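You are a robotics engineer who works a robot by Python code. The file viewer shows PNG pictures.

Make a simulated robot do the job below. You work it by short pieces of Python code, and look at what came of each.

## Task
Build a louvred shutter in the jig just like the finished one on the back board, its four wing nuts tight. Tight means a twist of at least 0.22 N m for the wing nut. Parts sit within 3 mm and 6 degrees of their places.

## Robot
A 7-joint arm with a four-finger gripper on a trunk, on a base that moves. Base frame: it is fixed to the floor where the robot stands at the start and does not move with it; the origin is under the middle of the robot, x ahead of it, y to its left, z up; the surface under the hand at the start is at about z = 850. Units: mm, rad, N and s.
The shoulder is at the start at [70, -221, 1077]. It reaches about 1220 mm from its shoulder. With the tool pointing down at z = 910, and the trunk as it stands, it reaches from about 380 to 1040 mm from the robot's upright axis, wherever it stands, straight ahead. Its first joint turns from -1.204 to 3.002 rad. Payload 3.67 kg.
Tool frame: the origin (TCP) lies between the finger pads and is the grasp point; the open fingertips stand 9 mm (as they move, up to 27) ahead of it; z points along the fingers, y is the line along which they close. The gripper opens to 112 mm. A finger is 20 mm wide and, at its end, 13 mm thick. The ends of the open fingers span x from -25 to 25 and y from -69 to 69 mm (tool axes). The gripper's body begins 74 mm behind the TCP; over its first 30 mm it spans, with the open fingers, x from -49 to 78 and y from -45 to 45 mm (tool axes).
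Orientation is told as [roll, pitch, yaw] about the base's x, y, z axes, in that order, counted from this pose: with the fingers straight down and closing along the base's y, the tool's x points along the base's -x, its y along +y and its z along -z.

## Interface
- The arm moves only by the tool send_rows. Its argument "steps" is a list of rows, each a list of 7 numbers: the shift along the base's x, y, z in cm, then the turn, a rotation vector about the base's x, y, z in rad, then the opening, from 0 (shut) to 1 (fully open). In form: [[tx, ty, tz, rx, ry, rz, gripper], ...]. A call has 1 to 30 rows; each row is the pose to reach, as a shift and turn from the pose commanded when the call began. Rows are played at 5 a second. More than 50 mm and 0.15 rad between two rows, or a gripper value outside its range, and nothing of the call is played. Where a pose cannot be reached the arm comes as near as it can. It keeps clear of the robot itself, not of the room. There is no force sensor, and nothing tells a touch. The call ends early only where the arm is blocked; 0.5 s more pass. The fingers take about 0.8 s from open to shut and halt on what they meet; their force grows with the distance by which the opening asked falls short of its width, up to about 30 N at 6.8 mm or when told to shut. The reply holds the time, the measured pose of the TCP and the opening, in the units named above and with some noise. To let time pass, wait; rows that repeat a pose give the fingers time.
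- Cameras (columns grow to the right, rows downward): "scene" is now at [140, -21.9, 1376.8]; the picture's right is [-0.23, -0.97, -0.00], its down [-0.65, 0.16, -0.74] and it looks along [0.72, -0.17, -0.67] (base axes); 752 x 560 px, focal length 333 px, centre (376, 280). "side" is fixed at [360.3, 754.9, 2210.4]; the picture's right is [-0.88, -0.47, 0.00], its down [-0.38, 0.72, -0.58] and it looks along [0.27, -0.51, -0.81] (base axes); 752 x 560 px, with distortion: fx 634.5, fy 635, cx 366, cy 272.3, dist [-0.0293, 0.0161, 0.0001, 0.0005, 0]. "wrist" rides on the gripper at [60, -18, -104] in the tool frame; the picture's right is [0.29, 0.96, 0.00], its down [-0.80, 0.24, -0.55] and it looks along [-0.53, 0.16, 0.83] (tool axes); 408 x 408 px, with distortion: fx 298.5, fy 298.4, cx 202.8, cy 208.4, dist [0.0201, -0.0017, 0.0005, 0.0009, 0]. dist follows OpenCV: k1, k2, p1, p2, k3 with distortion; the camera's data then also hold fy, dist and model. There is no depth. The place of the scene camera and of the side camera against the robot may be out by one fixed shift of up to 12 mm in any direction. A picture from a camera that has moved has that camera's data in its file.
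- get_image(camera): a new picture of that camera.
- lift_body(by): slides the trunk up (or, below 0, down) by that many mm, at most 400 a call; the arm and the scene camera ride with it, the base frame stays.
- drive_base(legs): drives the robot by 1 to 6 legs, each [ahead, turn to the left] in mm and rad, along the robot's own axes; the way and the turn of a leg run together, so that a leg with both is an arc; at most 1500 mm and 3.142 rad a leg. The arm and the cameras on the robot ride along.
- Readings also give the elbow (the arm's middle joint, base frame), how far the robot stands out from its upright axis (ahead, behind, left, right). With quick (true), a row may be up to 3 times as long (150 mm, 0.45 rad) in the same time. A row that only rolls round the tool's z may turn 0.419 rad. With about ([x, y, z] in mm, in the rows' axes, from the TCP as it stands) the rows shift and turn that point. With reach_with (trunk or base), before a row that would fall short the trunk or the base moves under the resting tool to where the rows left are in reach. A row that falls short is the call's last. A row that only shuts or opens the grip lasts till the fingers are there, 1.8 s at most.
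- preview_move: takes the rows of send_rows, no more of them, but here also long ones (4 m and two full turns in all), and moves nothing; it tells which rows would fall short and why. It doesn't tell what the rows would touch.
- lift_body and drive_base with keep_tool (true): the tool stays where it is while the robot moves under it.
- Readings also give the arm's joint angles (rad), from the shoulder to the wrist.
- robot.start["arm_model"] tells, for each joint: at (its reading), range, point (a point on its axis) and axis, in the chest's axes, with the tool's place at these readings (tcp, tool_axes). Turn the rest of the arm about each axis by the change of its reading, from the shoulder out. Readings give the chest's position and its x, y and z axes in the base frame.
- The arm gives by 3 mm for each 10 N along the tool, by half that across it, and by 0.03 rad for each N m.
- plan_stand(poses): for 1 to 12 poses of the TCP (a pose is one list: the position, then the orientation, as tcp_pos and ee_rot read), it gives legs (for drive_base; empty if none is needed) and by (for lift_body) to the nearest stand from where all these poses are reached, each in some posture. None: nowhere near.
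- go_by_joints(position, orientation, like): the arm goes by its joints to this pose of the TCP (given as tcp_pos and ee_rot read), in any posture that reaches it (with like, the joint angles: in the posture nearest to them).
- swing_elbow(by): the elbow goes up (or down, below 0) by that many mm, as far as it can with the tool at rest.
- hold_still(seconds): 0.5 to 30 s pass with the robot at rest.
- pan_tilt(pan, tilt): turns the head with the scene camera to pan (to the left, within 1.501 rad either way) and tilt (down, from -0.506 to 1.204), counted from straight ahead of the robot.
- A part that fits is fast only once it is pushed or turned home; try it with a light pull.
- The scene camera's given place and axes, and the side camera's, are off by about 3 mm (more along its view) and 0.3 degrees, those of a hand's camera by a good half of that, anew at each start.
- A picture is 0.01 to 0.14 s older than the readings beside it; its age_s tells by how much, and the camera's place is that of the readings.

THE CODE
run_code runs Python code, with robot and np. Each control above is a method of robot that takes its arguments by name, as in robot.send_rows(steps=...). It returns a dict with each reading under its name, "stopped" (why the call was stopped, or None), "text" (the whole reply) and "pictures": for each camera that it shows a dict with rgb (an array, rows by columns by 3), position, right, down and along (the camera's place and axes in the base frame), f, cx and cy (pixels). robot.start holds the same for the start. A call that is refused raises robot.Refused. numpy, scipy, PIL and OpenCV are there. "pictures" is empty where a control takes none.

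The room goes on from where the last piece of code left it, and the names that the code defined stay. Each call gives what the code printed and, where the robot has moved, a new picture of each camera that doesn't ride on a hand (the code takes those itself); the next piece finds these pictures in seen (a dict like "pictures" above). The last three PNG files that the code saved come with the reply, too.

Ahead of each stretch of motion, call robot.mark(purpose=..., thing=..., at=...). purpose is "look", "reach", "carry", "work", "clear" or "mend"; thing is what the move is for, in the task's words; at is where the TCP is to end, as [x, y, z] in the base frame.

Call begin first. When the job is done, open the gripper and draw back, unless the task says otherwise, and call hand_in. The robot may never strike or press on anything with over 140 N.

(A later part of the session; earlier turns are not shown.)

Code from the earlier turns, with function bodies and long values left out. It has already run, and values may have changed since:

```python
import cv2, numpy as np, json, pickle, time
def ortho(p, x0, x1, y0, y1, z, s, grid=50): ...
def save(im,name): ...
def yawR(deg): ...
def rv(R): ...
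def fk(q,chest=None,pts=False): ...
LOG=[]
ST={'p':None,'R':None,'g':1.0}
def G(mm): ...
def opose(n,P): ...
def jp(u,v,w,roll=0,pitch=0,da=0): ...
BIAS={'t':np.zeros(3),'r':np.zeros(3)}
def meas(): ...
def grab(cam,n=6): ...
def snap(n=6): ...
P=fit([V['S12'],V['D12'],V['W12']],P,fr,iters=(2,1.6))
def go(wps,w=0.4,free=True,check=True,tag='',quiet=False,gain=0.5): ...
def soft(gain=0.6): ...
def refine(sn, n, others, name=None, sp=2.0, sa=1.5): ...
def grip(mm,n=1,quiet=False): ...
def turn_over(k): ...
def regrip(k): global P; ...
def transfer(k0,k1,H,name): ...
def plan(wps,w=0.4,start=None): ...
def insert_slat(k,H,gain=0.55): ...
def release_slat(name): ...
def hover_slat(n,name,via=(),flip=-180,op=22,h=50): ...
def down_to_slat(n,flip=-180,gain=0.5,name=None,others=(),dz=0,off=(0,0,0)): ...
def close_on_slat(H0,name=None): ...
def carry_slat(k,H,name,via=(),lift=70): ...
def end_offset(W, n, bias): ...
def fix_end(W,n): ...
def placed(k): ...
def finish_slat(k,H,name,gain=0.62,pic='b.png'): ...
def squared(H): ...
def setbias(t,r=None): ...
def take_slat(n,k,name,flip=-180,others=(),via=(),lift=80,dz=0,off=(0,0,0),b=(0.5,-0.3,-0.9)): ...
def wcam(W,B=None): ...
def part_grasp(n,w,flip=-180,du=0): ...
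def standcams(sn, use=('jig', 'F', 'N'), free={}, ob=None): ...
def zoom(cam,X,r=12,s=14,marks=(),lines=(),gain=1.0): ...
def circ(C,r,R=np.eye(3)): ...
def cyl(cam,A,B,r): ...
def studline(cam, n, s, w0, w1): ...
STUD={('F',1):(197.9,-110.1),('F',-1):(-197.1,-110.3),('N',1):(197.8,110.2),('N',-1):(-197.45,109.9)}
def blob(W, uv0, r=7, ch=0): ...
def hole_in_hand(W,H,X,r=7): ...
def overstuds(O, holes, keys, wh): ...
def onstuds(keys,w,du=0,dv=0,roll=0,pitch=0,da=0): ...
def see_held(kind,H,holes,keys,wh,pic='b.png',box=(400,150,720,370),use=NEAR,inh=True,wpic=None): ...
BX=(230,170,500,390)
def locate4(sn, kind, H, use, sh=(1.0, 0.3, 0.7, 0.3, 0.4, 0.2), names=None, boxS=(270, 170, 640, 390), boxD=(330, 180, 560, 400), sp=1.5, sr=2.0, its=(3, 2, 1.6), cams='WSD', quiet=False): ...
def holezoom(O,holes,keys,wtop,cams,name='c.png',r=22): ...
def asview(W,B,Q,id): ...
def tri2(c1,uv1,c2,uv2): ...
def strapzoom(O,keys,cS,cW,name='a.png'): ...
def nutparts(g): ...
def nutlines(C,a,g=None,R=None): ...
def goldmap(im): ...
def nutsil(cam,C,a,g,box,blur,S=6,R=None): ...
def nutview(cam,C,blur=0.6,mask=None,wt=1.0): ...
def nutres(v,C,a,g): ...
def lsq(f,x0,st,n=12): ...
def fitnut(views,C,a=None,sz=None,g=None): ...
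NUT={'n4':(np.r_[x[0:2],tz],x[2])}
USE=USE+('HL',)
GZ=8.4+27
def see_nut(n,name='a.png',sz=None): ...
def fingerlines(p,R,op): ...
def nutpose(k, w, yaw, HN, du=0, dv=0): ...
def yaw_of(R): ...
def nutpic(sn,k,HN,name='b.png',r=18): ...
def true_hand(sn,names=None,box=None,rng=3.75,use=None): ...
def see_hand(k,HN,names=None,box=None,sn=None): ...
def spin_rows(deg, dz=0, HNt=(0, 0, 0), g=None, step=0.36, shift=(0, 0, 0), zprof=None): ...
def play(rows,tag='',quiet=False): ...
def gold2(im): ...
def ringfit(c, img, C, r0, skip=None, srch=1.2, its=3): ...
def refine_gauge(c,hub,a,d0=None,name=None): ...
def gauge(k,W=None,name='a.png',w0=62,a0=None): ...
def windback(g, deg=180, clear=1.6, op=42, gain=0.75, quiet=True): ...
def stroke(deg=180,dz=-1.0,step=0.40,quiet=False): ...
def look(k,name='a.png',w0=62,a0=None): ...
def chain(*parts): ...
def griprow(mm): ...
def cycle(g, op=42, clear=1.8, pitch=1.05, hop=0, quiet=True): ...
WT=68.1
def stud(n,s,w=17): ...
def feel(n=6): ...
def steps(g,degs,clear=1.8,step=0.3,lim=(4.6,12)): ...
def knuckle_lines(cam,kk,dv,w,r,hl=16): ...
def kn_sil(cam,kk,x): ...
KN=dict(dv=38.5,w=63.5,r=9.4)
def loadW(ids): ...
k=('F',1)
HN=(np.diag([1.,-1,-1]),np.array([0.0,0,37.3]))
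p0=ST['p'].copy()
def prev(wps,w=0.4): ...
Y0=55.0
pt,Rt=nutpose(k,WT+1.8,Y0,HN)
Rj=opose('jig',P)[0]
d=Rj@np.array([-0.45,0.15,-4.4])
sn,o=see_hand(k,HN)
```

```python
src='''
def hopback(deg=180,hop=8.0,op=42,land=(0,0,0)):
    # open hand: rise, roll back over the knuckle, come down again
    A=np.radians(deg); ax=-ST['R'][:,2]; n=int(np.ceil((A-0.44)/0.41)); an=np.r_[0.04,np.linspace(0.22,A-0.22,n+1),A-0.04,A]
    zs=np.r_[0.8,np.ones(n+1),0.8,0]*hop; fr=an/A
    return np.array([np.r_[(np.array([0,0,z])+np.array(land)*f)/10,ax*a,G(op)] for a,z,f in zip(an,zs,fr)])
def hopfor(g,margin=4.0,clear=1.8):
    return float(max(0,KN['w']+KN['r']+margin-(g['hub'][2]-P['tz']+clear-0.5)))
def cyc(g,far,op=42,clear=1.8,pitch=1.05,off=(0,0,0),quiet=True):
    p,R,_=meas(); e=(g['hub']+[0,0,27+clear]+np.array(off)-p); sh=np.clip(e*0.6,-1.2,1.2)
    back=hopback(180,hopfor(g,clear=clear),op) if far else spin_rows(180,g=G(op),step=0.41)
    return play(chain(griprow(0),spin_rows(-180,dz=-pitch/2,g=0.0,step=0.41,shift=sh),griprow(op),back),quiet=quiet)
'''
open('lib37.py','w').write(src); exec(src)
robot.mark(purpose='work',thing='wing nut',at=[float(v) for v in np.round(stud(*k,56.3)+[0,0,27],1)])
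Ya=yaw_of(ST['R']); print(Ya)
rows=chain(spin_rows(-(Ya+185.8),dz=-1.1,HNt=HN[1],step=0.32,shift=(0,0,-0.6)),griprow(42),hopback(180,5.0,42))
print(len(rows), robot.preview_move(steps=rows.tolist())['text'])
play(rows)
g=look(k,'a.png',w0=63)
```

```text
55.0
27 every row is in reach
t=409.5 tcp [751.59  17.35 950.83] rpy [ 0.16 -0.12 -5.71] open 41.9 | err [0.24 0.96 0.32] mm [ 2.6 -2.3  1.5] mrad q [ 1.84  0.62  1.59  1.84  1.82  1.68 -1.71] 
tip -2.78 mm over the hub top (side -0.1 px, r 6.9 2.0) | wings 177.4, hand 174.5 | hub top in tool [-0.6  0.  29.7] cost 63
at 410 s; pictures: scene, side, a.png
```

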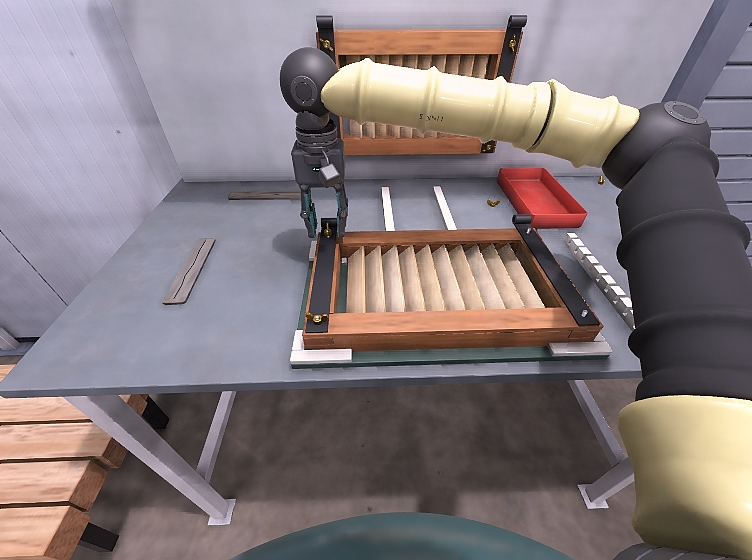

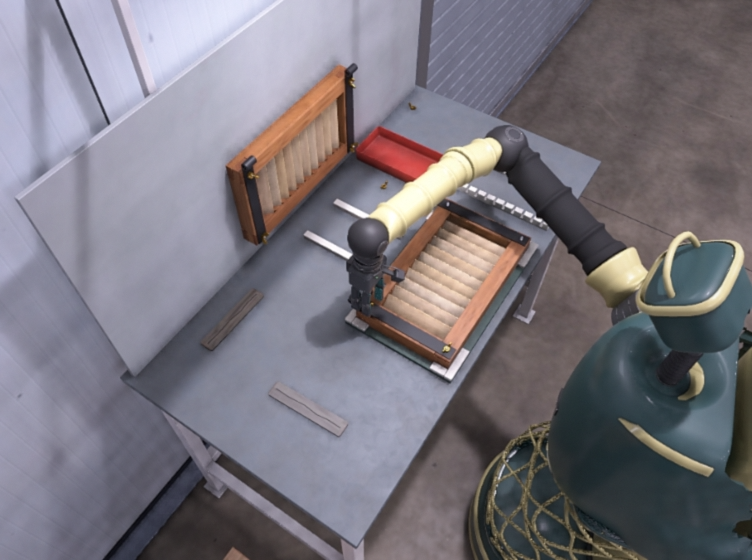

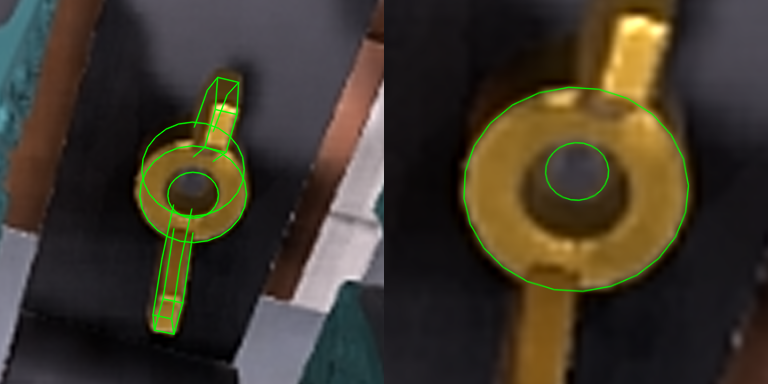

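```python
c=g['c']; X=jp(STUD[k][0],STUD[k][1]-25,65)[1]
o1=zoom(c,X,r=90,s=4,gain=2.0,lines=knuckle_lines(c,k,KN['dv'],KN['w'],KN['r'])); 
save(np.hstack([zoom(c,X,r=90,s=4,gain=2.0),o1]),'b.png')
OFF=Rj@np.array([0,0.5,0])
GD=[g['d']]
cyc(g,True,off=OFF,quiet=False); g=look(k,'a.png',w0=60.9-g['d']); GD.append(g['d'])
```

```text
t=415.2 tcp [749.59  17.05 949.93] rpy [-0.09  0.21 -5.75] open 41.9 | err [-1.9   0.63  0.49] mm [-1.2  3.8  0.9] mrad q [ 1.83  0.62  1.6   1.84  1.83  1.69 -1.7 ] 
tip -2.17 mm over the hub top (side -0.0 px, r 6.8 2.0) | wings 175.6, hand 174.2 | hub top in tool [-1.3  0.1 30. ] cost 60
at 415 s; pictures: scene, side, b.png, a.png
```

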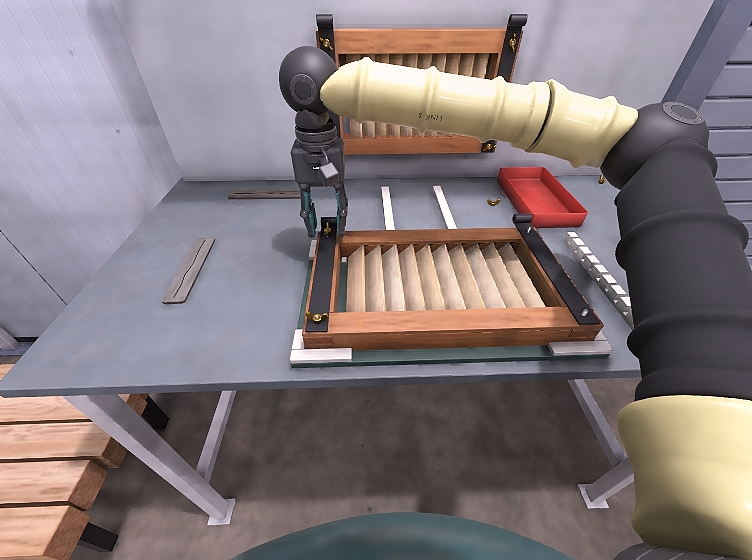

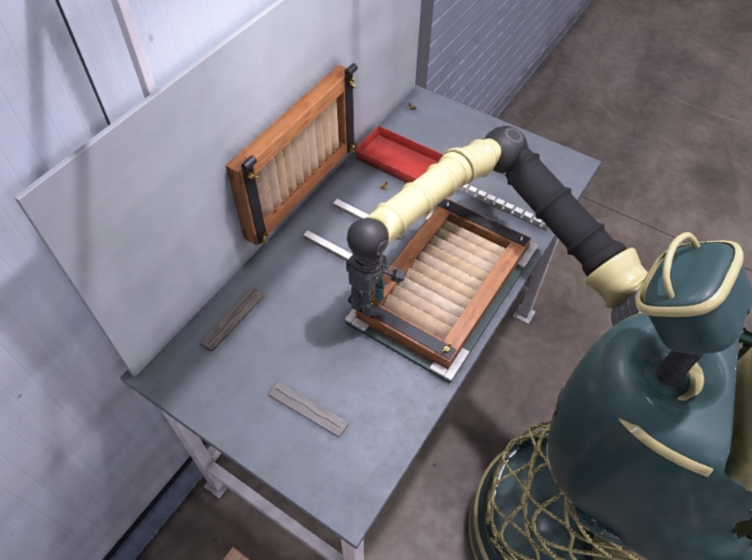

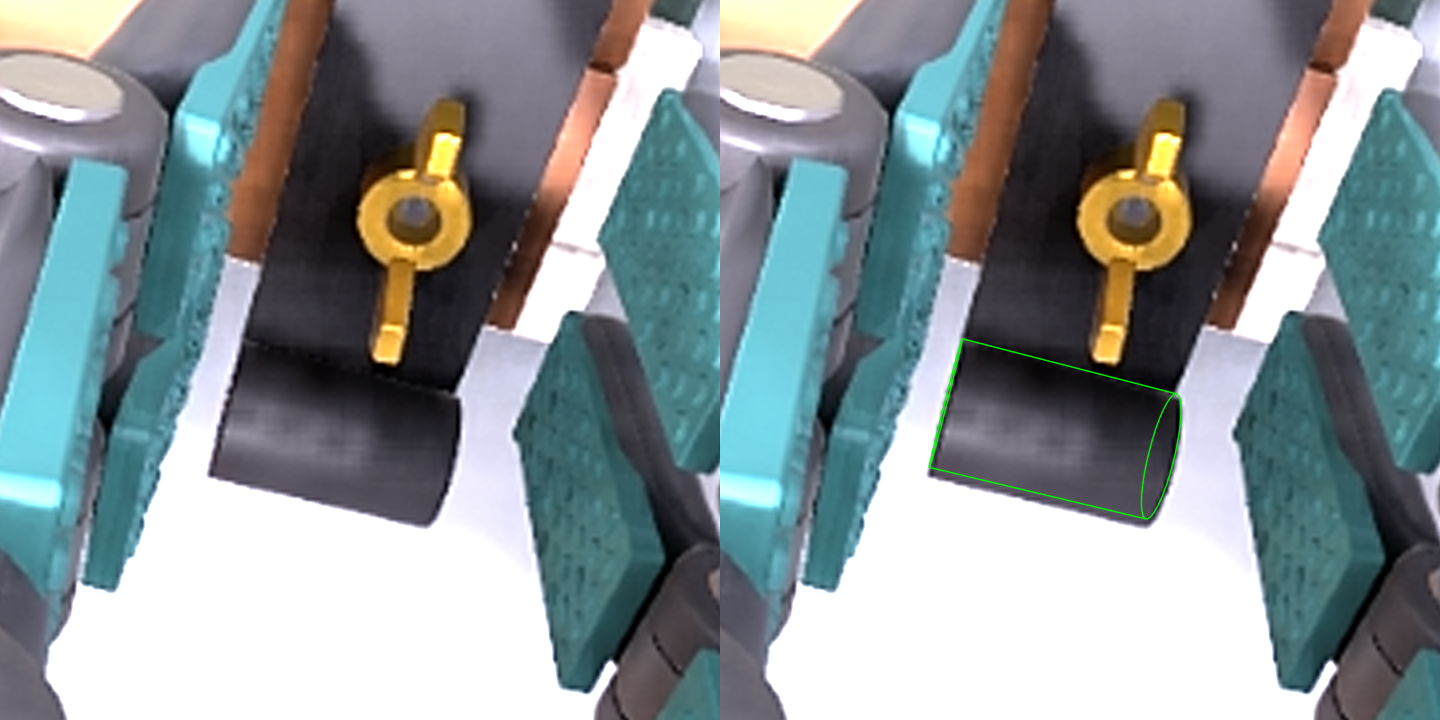

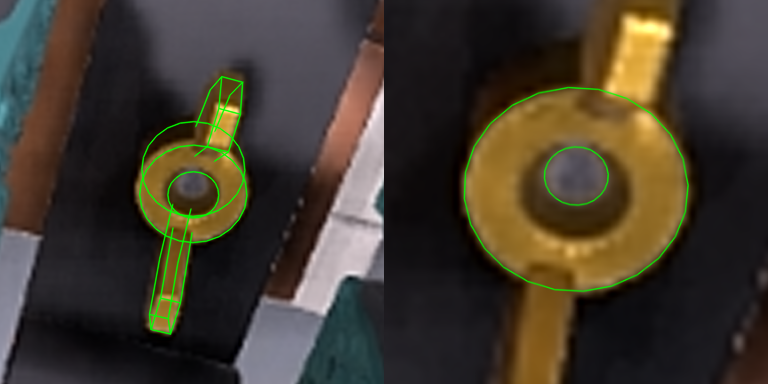

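```python
KN=dict(dv=39.0,w=64.2,r=10.0)
src='''
def rundown(k,g,far,stop=1.2,clear=2.2,off=(0,0,0),nmax=8):
    for i in range(nmax):
        if g['d']+0.52>stop: break
        cyc(g,far,clear=clear,off=off); g2=look(k,None,w0=60.9-g['d']-0.5); dd=g2['d']-g['d']; g=g2; GD.append(g['d'])
        da=(g['a']-yaw_of(meas()[1])+90)%180-90
        if abs(da)>8 or not 0.2<dd<0.85: print('CHECK',da,dd); break
    return g
'''
open('lib38.py','w').write(src); exec(src)
g=rundown(k,g,True,off=OFF)
print(np.round(GD,2), LOG[-1][1]['time_s'], LOG[-1][1]['joint angles'])
save(g['pic'],'a.png')
```

```text
tip -1.94 mm over the hub top (side 0.0 px, r 6.8 2.0) | wings 176.8, hand 174.3 | hub top in tool [-0.5 -0.1 28.4] cost 66
tip -1.44 mm over the hub top (side -0.1 px, r 6.8 2.0) | wings 177.2, hand 174.6 | hub top in tool [-0.9 -0.2 28. ] cost 60
tip -1.06 mm over the hub top (side -0.0 px, r 6.8 2.0) | wings 176.1, hand 174.5 | hub top in tool [-0.3  0.1 30.1] cost 64
tip -0.36 mm over the hub top (side -0.2 px, r 6.8 2.0) | wings 179.2, hand 174.4 | hub top in tool [-0.7  0.1 29.8] cost 70
tip 0.02 mm over the hub top (side 0.0 px, r 6.8 2.0) | wings 179.1, hand 174.3 | hub top in tool [-0.3  0.3 29.6] cost 61
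tip 0.52 mm over the hub top (side -0.1 px, r 6.8 2.0) | wings 174.2, hand 174.3 | hub top in tool [-0.9 -0.3 27.7] cost 56
tip 1.09 mm over the hub top (side -0.0 px, r 6.8 2.0) | wings 177.8, hand 174.5 | hub top in tool [ 0. -0. 29.] cost 61
[-2.78 -2.17 -1.94 -1.44 -1.06 -0.36  0.02  0.52  1.09] 453.8 [1.782, 0.621, 1.651, 1.841, 1.792, 1.716, -1.702]
at 454 s; pictures: scene, side, a.png
```

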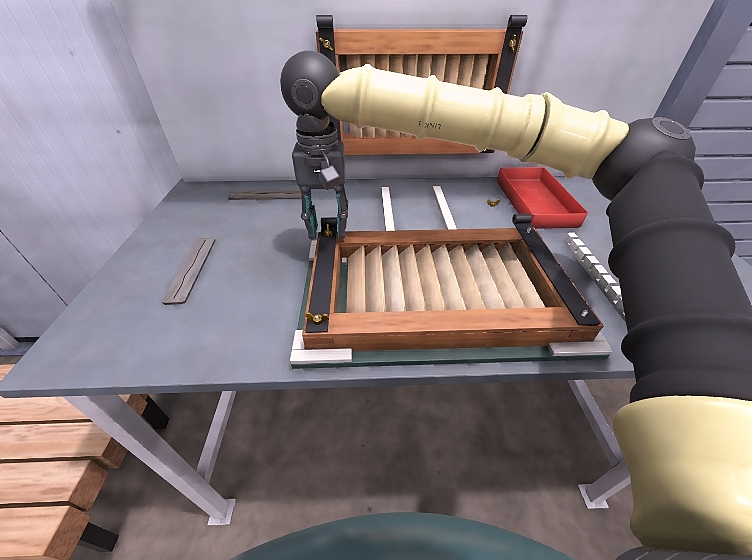

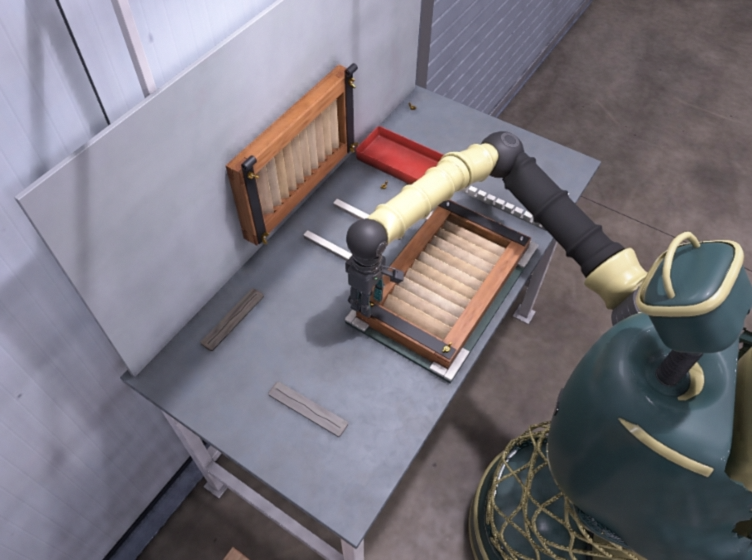

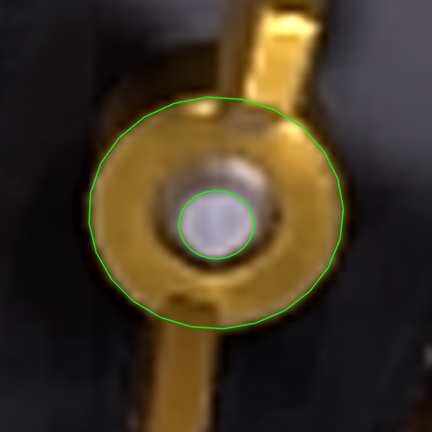

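```python
g_=dict(g); g_['hub']=g['hub']+OFF
done,hit=steps(g_,[90,45,45],clear=2.2,step=0.36,lim=(4.6,10))
print(done,hit)
if not hit:
    play(chain(griprow(42),hopback(180,hopfor(g,clear=2.2),42)))
    g=look(k,'a.png',w0=60.9-g['d']-0.5); GD.append(g['d'])
```

```text
shut: lag 1.0 open 3.0
  90 deg: lag 4.1 mrad, open 3.0, q7 -0.152
  135 deg: lag 7.1 mrad, open 3.0, q7 0.616
  180 deg: lag 6.2 mrad, open 3.6, q7 1.388
180 False
t=461.5 tcp [750.71  17.49 945.78] rpy [-0.04 -0.09 -5.78] open 42.0 | err [-1.4   1.35 -0.09] mm [-0.9 -1.4  0.3] mrad q [ 1.79  0.62  1.65  1.84  1.8   1.72 -1.7 ] 
tip 1.43 mm over the hub top (side -0.1 px, r 6.8 2.0) | wings 174.7, hand 174.2 | hub top in tool [-0.   0.7 29.7] cost 66
at 462 s; pictures: scene, side, a.png
```

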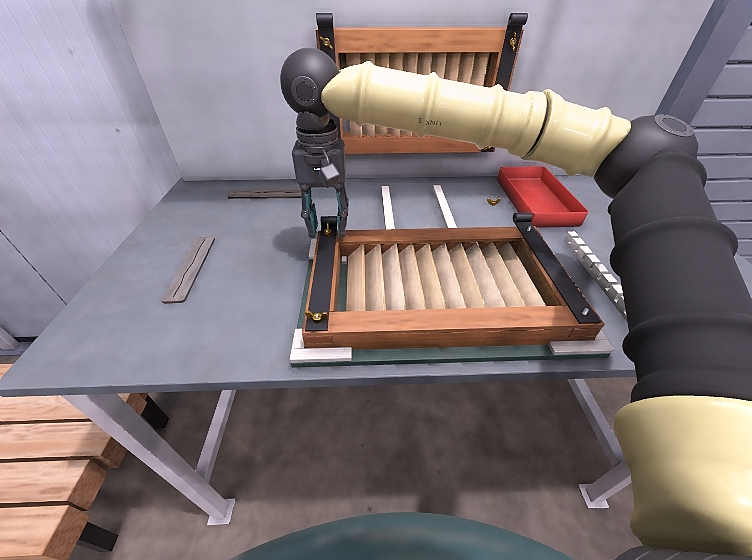

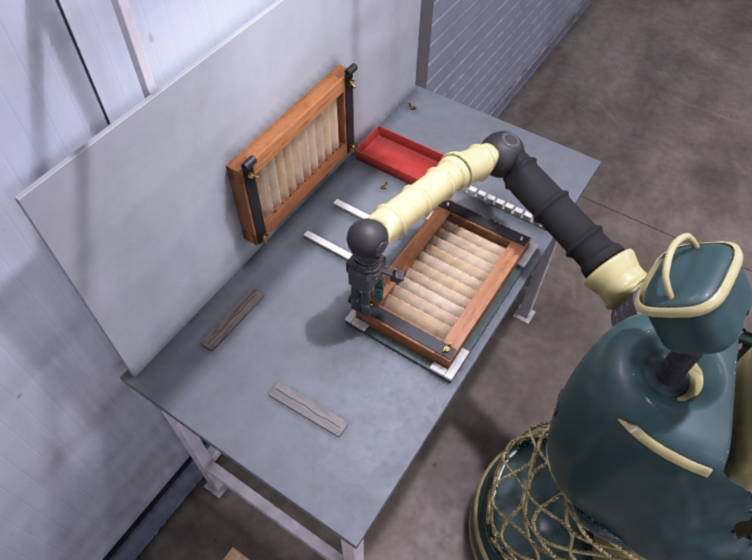

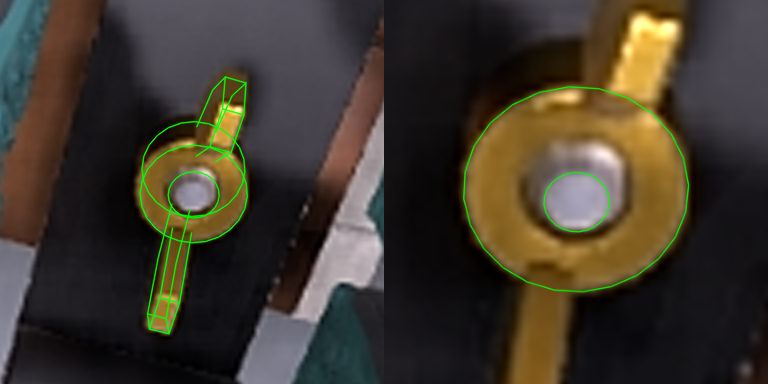

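```python
g_=dict(g); g_['hub']=g['hub']+OFF
done,hit=steps(g_,[30]*6,clear=2.0,step=0.3,lim=(4.5,12))
print(done,hit,yaw_of(ST['R']))
W=grab('wrist',4); save(cv2.resize(W['rgb'],(816,816),interpolation=cv2.INTER_CUBIC),'a.png')
```

```text
shut: lag 1.5 open 3.2
  30 deg: lag 8.3 mrad, open 3.5, q7 -1.187
  60 deg: lag 10.4 mrad, open 3.5, q7 -0.672
  90 deg: lag 7.7 mrad, open 3.5, q7 -0.150
  120 deg: lag 11.7 mrad, open 3.5, q7 0.360
  150 deg: lag 35.3 mrad, open 18.2, q7 0.850
150 True -155.8
at 467 s; pictures: scene, side, a.png
```

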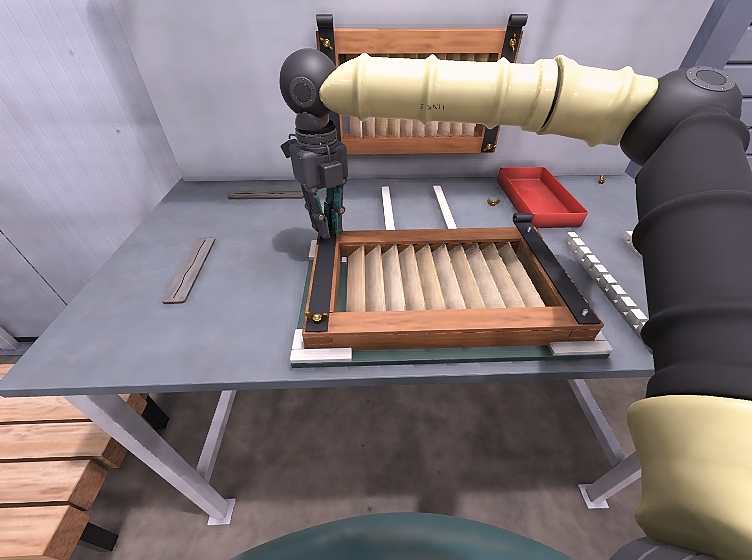

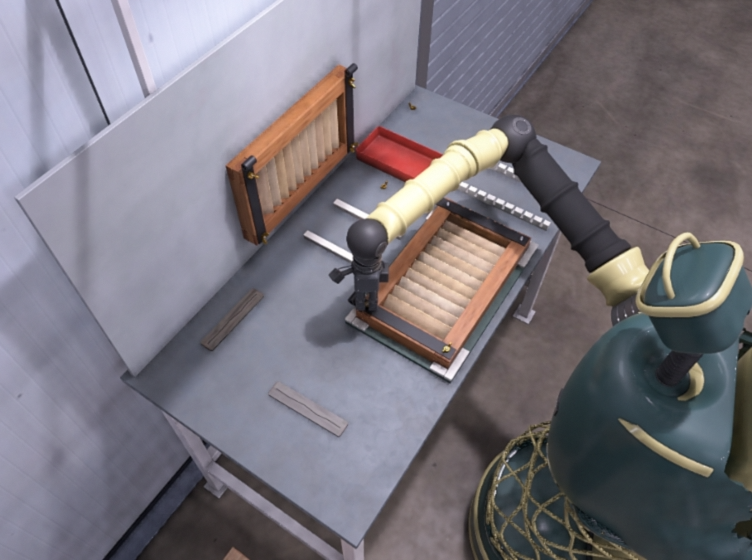

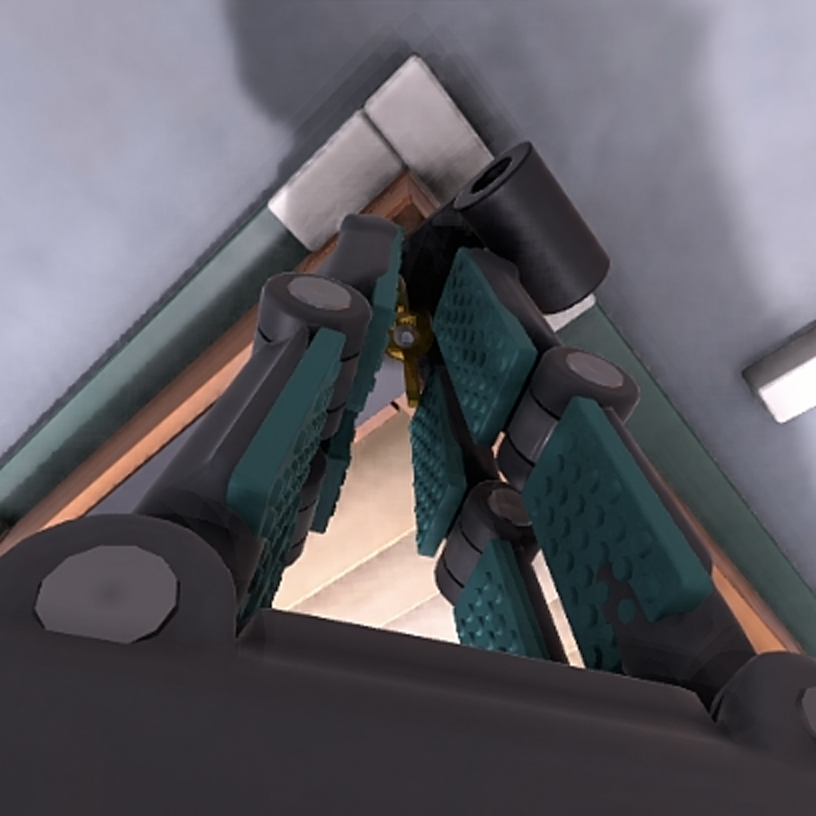

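```python
print(feel())
for t,r in LOG:
    pp=np.array(r['tcp_pos'])
    if pp[1]<-150 and r['time_s']>195 and (pp[0]>880 or pp[1]<-300) and t=='grip': print(t,round(r['time_s']),np.round(pp),round(np.degrees(r['ee_rot'][2])),np.round(r['joint angles'],2), np.round(r['elbow']) if 'elbow' in r else '')
print({k_:v for k_,v in LOG[-1][1].items() if k_!='text'})
sn=snap(6); cS,cD,_=standcams(sn,use=USE)
save(np.hstack([ortho(cD,780,1120,-820,-330,P['tz']+z_,1.5) for z_ in (0,40)]),'a.png')
```

```text
(35.34678038598158, 18.2)
grip 206 [ 886. -602.  904.] 174 [2.34 1.08 0.72 1.27 1.93 1.54 0.24] [ 405. -636. 1128.]
grip 212 [ 609. -306.  909.] 174 [2.59 1.67 0.82 2.21 2.21 1.27 0.78] [ 209. -727.  933.]
grip 220 [ 853. -832.  899.] 174 [ 2.28  1.14  0.73  0.89  1.87  1.6  -0.16] [ 398. -650. 1107.]
grip 228 [ 606. -335.  905.] 174 [2.6  1.74 0.83 2.18 2.2  1.34 0.74] [ 196. -724.  914.]
grip 237 [ 564. -782.  907.] 174 [1.86 1.82 1.66 1.73 1.54 1.94 0.1 ] [ 116. -730.  965.]
grip 246 [ 583. -366.  919.] 174 [1.66 1.48 1.85 2.29 1.82 1.84 1.04] [ 284. -716. 1002.]
grip 286 [ 883. -202.  892.] -96 [ 1.75  0.86  1.56  1.62  1.7   1.69 -0.6 ] [ 552. -541. 1054.]
grip 297 [ 944. -211.  887.] -96 [ 1.74  0.78  1.54  1.44  1.67  1.68 -0.71] [ 576. -511. 1052.]
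grip 304 [ 627. -370.  933.] -6 [ 1.84  1.43  1.65  2.19  1.8   1.83 -2.15] [ 310. -704. 1024.]
grip 311 [ 998. -214.  887.] -96 [ 1.72  0.72  1.56  1.29  1.63  1.65 -0.8 ] [ 592. -483. 1054.]
{'stopped': None, 'time_s': 467.1, 'tcp_pos': [752.0, 17.1, 946.5], 'ee_rot': [0.0, 0.001, -2.679], 'opening': 18.2, 'joint angles': [1.941, 0.616, 1.454, 1.84, 1.885, 1.588, 0.85], 'elbow': [595.2, -438.0, 1147.9], "joints allow a turn about the tool's z of": [2.793, -3.84], 'trunk travel left (down, up)': [-438.0, 402.0], 'robot x, y, heading': [59.1, 3.3, 0.101], 'stands out': [765.0, 280.0, 300.0, 573.0], 'chest position': [60.3, 2.1, 990.7], 'chest axes': [[0.9948, 0.1015, 0.0002], [-0.1015, 0.9948, 0.0003], [-0.0001, -0.0004, 1.0]], 'head pan, tilt': [-0.236, 0.737]}
at 467 s; pictures: a.png
```

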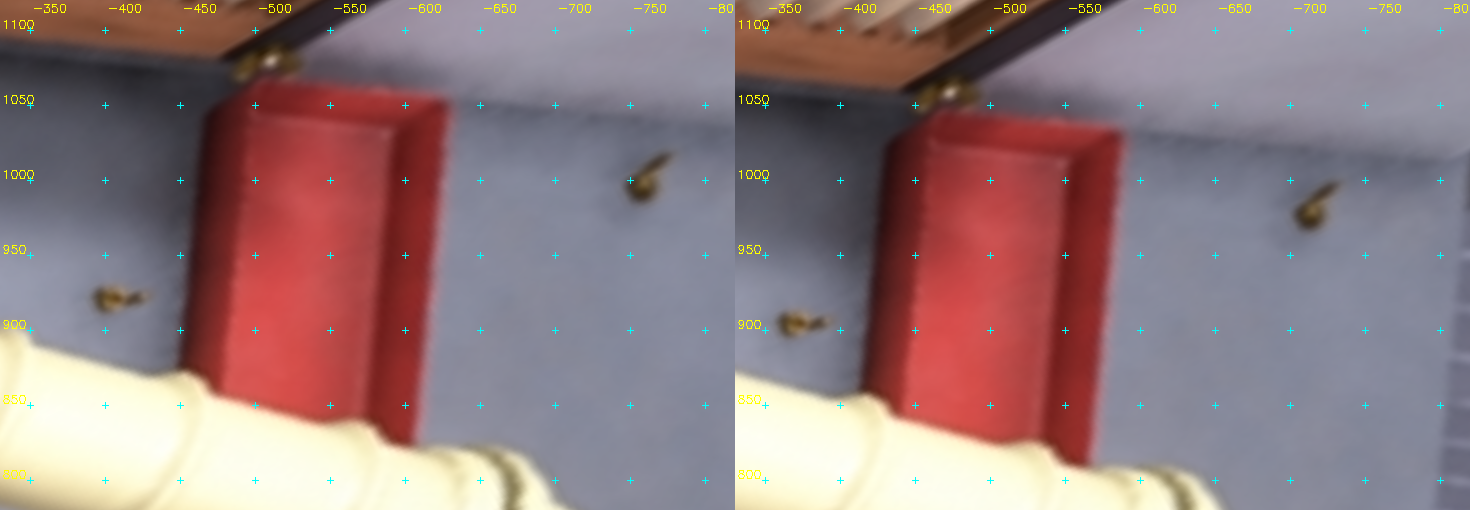

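```python
robot.mark(purpose='clear',thing='wing nut',at=[752,17,972])
rows=np.array([[0,0,0,0,0,0,G(23)],[0,0,0.4,0,0,0.02,G(23)],[0,0,1.2,0,0,0.05,G(23)],[0,0,2.0,0,0,0.12,G(28)],[0,0,2.5,0,0,0.18,G(28)]])
play(rows)
g=look(k,'a.png',w0=59,a0=52); N2=dict(d=g['d'],a=g['a'])
save(cv2.resize(g['W']['rgb'],(816,816),interpolation=cv2.INTER_CUBIC),'b.png')
```

```text
t=468.7 tcp [751.08  14.15 969.25] rpy [  -0.01   -0.03 -145.41] open 28.6 | err [-0.82 -2.42 -0.78] mm [-0.2  0.5  1.3] mrad q [1.96 0.62 1.48 1.83 1.91 1.62 0.7 ] 
tip 3.35 mm over the hub top (side -0.4 px, r 6.3 1.7) | wings 52.1, hand 34.8 | hub top in tool [-0.   0.7 53.4] cost 60
at 469 s; pictures: scene, side, a.png, b.png
```

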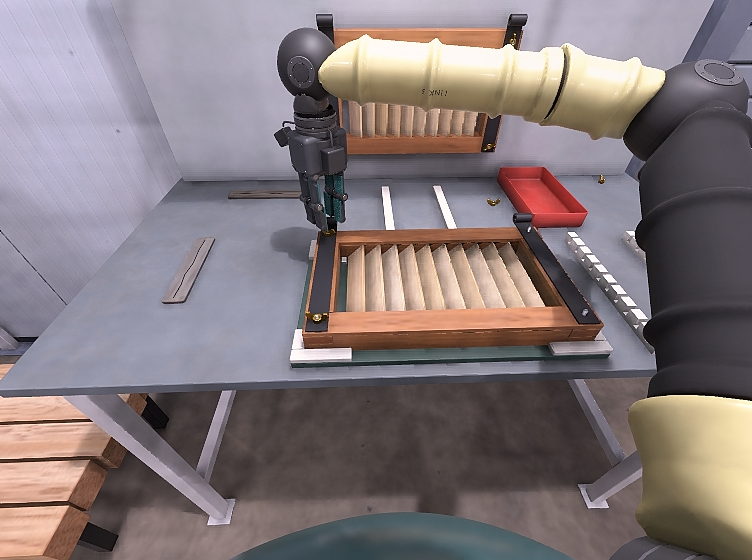

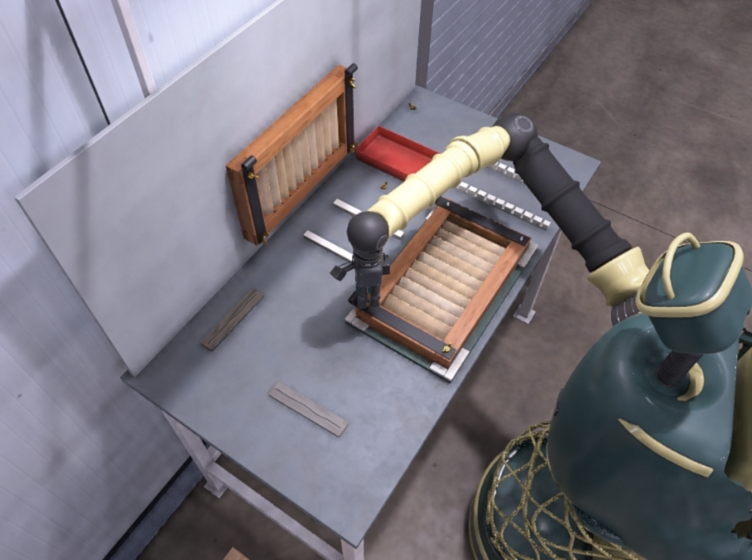

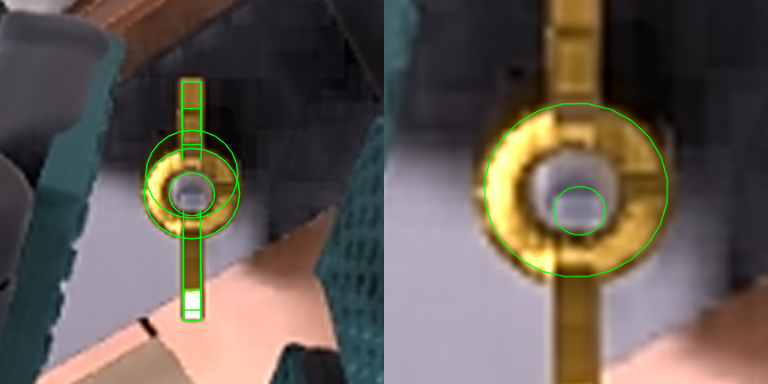

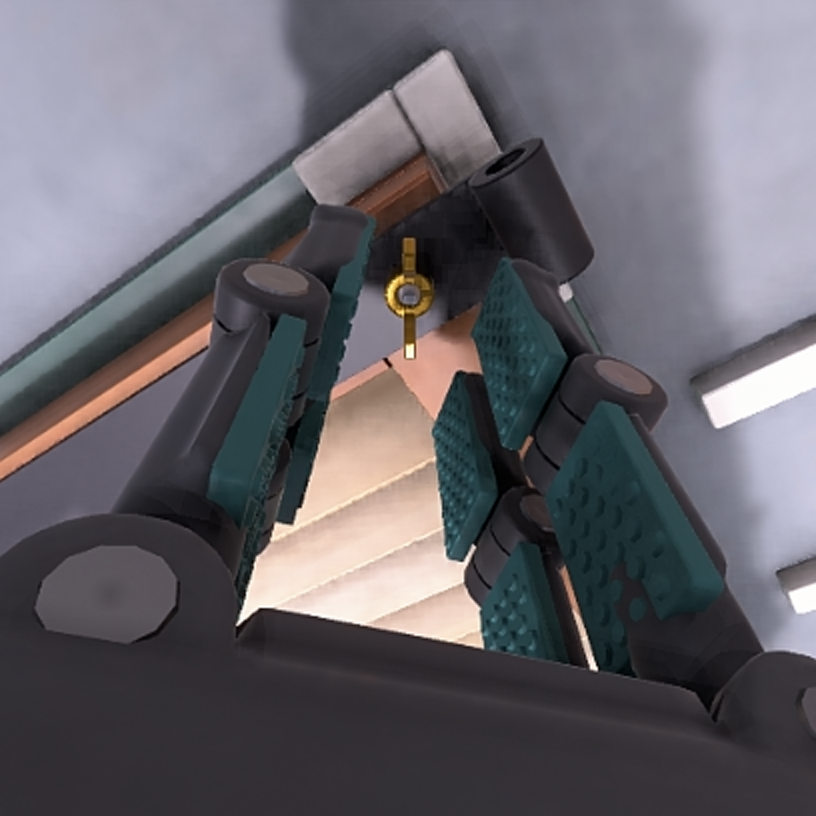

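```python
n='n3'; C,a=NUT[n]; Yp=a-180
print(BIAS)
soft(0.8); setbias([-1.0,1.5,-0.3])
p0=ST['p'].copy(); hov=C+[0,0,GZ+28]
robot.mark(purpose='reach',thing='wing nut',at=[float(v) for v in np.round(C+[0,0,GZ],1)])
go([(p0+[15,-40,10],yawR(-139),G(28),200),(hov+[-25,55,52],yawR(Yp-6),G(25),240),(hov+[0,3,14],yawR(Yp),G(25),160),(hov,yawR(Yp),G(25),80)],w=0.4)
C2,a2,t=see_nut(n,'a.png')
```

```text
{'t': array([ 0.26,  2.5 , -1.24]), 'r': array([0., 0., 0.])}
t=472.7 tcp [ 919.18 -399.31  912.37] rpy [  0.06  -0.14 -92.6 ] open 25.2 | err [ 0.61  2.52 -0.44] mm [-2.5 -0.9 -1.5] mrad q [ 1.83  1.02  1.47  1.43  1.68  1.71 -1.01] 
   vs sum of rows [-0.24 -1.27 -0.27] [ 0.7  5.8 -3.7] trunk -438.0
n3 at [ 917.9 -401.8  849.4] 80.3 moved [-0.7 -0.   0. ] | in tool [-2.42 -1.25 62.96] wings - hand -7.1 cost 47.9
at 473 s; pictures: scene, side, a.png
```

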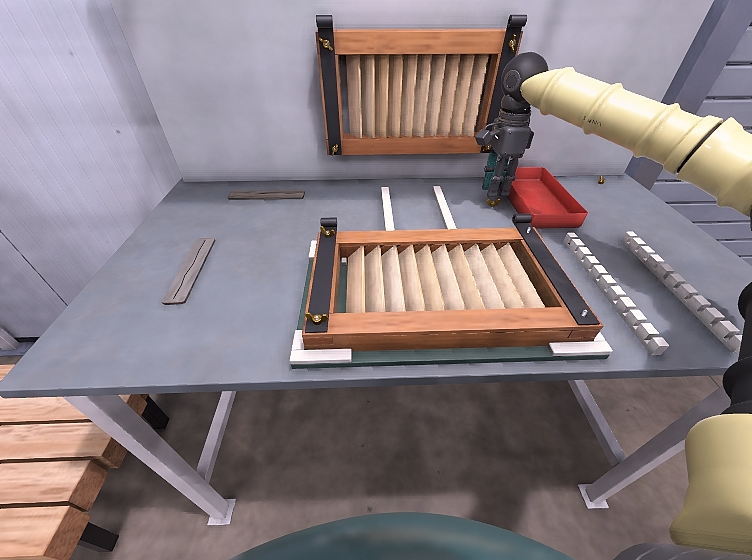

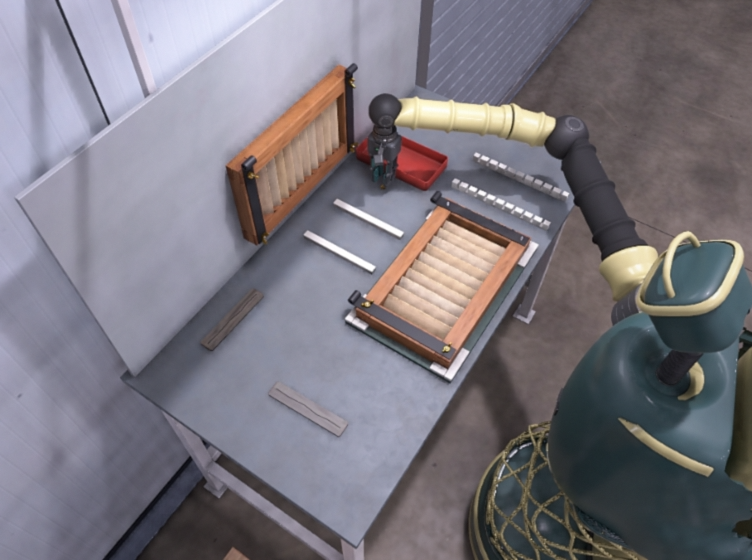

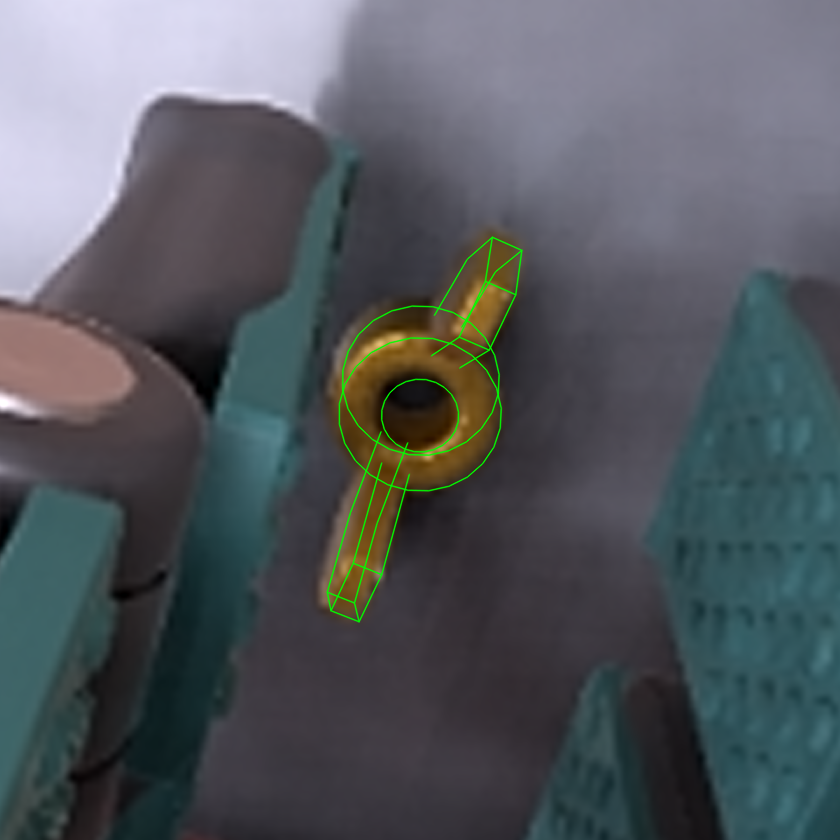

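```python
NUT[n]=(C2,a2); soft(0.8); Yp=a2-180
tg=C2+[0,0.4,GZ+1.2]
go([(tg+[0,0,9],yawR(Yp),G(25),70),(tg,yawR(Yp),G(25),35)],w=0.3)
src='''
def nutcheck(n,name='a.png'):
    grab('wrist',2); W=grab('wrist',8); c=wcam(W); p,R,_=meas(); C,a=NUT[n]; C=np.r_[C[:2],P['tz']]
    C2,a2,cost=fitnut([nutview(c,C,0.6,None)],C,a); Cf,af,c2=fitnut([nutview(c,C2,0.6,None)],C2,a2,sz=10); Cf,af,c2=fitnut([nutview(c,Cf,0.6,None)],Cf,af,sz=10)
    print('fixed z',np.round(R.T@(C2-p),2),round(cost,1),'free',np.round(R.T@(Cf-p),2),round(c2,1),'wings - hand %.1f'%((a2-yaw_of(R)+90)%180-90))
    if name: save(zoom(c,p+R@[0,0,27],r=60,s=6,gain=1.3,lines=nutlines(C2,a2)),name)
    return R.T@(C2-p),R.T@(Cf-p),(p,R)
'''
open('lib39.py','w').write(src); exec(src)
tf,tfree,pose0=nutcheck(n)
```

```text
t=473.8 tcp [ 917.52 -400.01  886.57] rpy [ -0.12  -0.2  -99.74] open 25.2 | err [-0.36  1.43  0.56] mm [-3.1  2.7 -0.3] mrad q [ 1.81  1.03  1.45  1.45  1.68  1.67 -0.89] 
   vs sum of rows [-0.72 -0.34  0.38] [-1.2  8.4 -3.8] trunk -438.0
fixed z [-1.13  0.58 37.17] 98.0 free [ 1.45 -0.27 31.39] 86.1 wings - hand -0.0
at 474 s; pictures: scene, side, a.png
```

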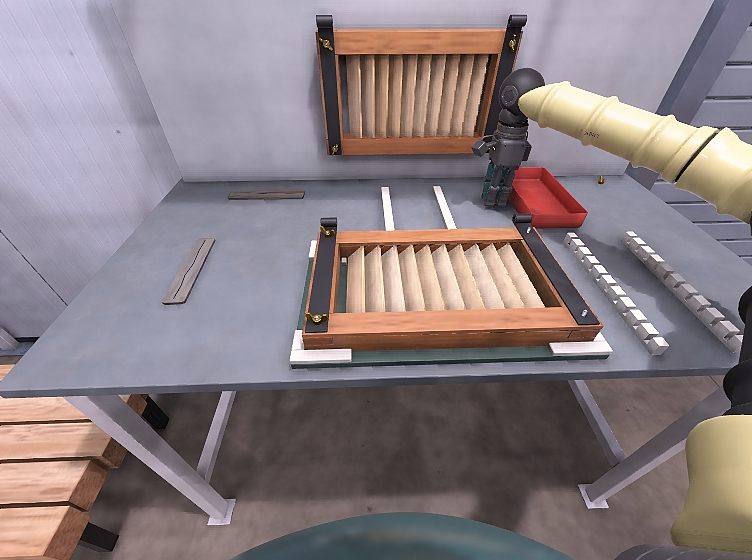

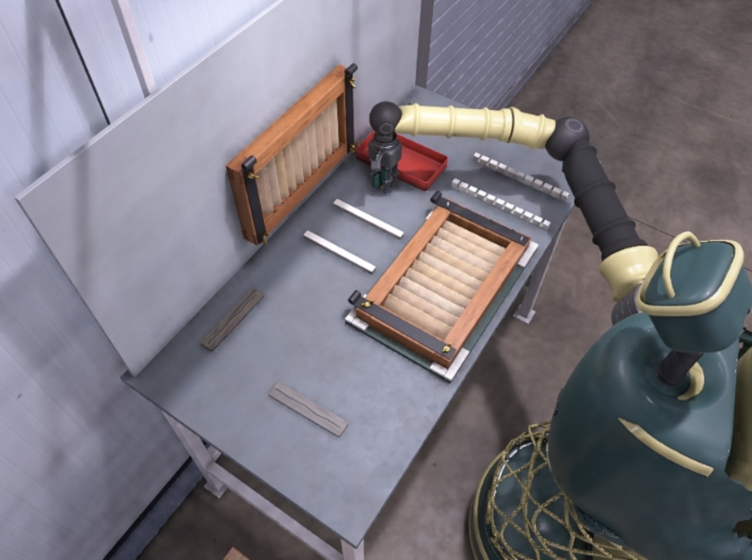

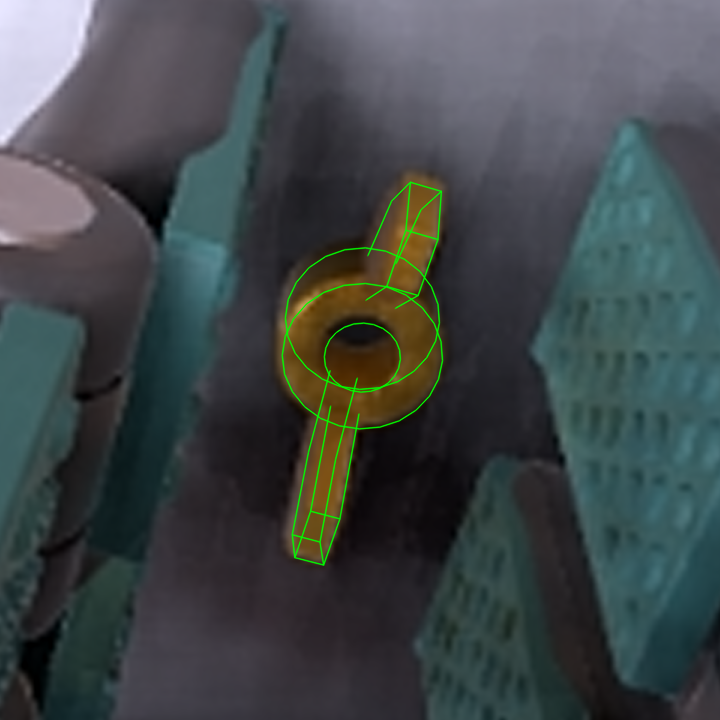

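```python
r=grip(0)
p,R,_=meas(); dd=R.T@(p-pose0[0]); print('hand moved in tool',np.round(dd,2))
k=('N',-1); HN=(np.diag([1.,-1,-1]),np.array([-0.5-dd[0],0,37.0-dd[2]])); print(HN[1])
p0=ST['p'].copy()
for Y in (-20,-5,10,25,40):
    pt,Rt=nutpose(k,WT+4,Y,HN)
    wps=[(p0+[0,0,25],None,0,90),(np.array([860,-395,975.]),yawR(-85),0,230),(pt+[25,-2,16],yawR(Y),0,230),(pt,Rt,0,35)]
    print(Y,prev(wps)['text'][:300])
```

```text
t=474.5 tcp [ 917.11 -400.41  886.61] rpy [ -0.13  -0.15 -99.74] open 3.1 q [ 1.81  1.03  1.45  1.45  1.68  1.67 -0.89] 
hand moved in tool [-0.46 -0.33 -0.04]
[-0.04  0.   37.04]
-20 every row is in reach
-5 every row is in reach
10 every row is in reach
25 every row is in reach
40 every row is in reach
at 475 s; pictures: scene, side
```

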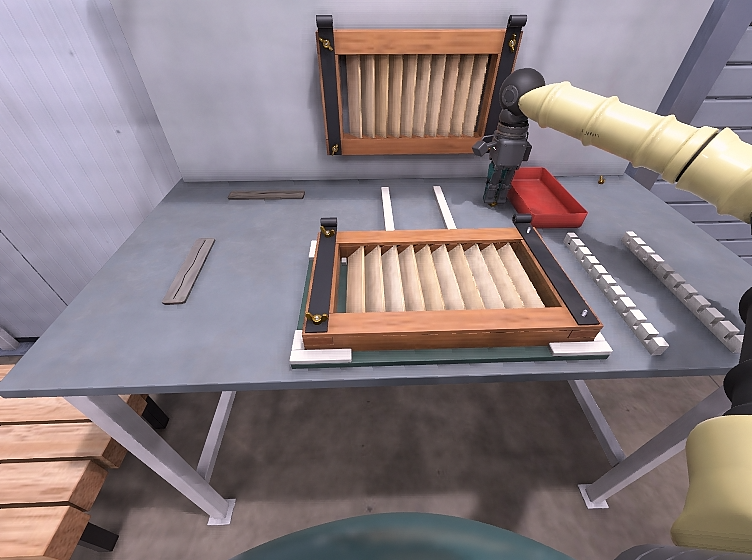

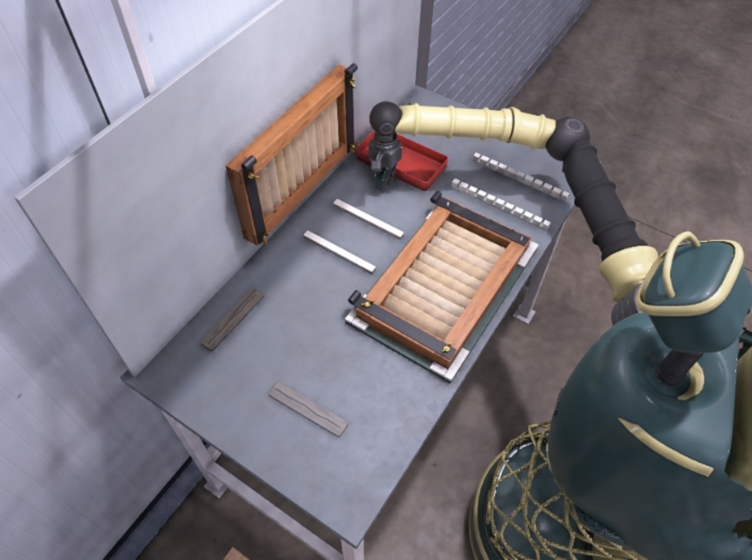

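```python
r=LOG[-1][1]; CH=np.array(r['chest axes']).T; CP=np.array(r['chest position'])
def fk2(q):
    p,R=fk(q,chest=[0,0,0]); return CP+CH@p,CH@R
def ik(q,p,R,n=60):
    q=np.array(q,float)
    for i in range(n):
        p1,R1=fk2(q); e=np.r_[(p-p1)/300,rv(R@R1.T)]; e=e*min(1,0.1/(np.linalg.norm(e)+1e-9))
        J=np.stack([np.r_[(fk2(q+1e-4*u)[0]-p1)/300,rv(fk2(q+1e-4*u)[1]@R1.T)]/1e-4 for u in np.eye(7)],1); q+=np.linalg.pinv(J)@e
    return q
print(np.round(fk2(r['joint angles'])[0],1),r['tcp_pos'])
q0=[1.84,1.43,1.65,2.19,1.8,1.83,-2.15]
for kk in (('N',-1),('F',-1)):
  for Y in (-6,30):
    pt,Rt=nutpose(kk,WT-8,Y,HN); print(kk,Y,np.round(ik(q0,pt,Rt),2))
```

```text
[ 918.6 -403.2  887.3] [918.6, -403.3, 887.7]
('N', -1) -6 [ 1.92  1.58  1.72  2.45  1.97  1.88 -2.  ]
('N', -1) 30 [ 1.91  1.58  1.73  2.45  1.97  1.88 -2.63]
('F', -1) -6 [ 1.83  1.31  1.64  1.98  1.76  1.83 -2.23]
('F', -1) 30 [ 1.82  1.31  1.65  1.98  1.76  1.84 -2.86]
at 475 s; pictures: none, as the robot has not moved
```

```python
Y0=35.0
robot.mark(purpose='carry',thing='wing nut',at=[float(v) for v in np.round(nutpose(k,WT-3,Y0,HN)[0],1)])
soft(0.6); p0=ST['p'].copy()
pt,Rt=nutpose(k,WT+3.5,Y0,HN)
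go([(p0+[0,0,25],None,0,90),(np.array([860,-393,980.]),yawR(-80),0,230),(pt+[20,-2,18],yawR(Y0-3),0,230),(pt+[0,0,7],Rt,0,70),(pt,Rt,0,30)],w=0.4)
BX=(480,200,752,400)
sn,o=see_hand(k,HN,names=('a.png',None,None))
nutpic(sn,k,HN,'b.png')
```

```text
t=479.6 tcp [ 492.01 -353.48  959.31] rpy [ 0.12  0.02 35.07] open 3.1 | err [-0.74  0.86  1.27] mm [1.5 1.6 1.2] mrad q [ 2.07  1.57  1.61  2.43  1.99  1.91 -2.72] 
   vs sum of rows [-1.57 -0.3   1.45] [-4.2 -3.2 -2.3] trunk -438.0
bias [ 1.29 -0.24  1.14] sd [0.25 0.22 0.25] | nut - stud u,v [-0.61 -1.58] underside w 74.30 lean [0.16 0.08] yaw 35.0 open 3.1
at 480 s; pictures: scene, side, a.png, b.png
```

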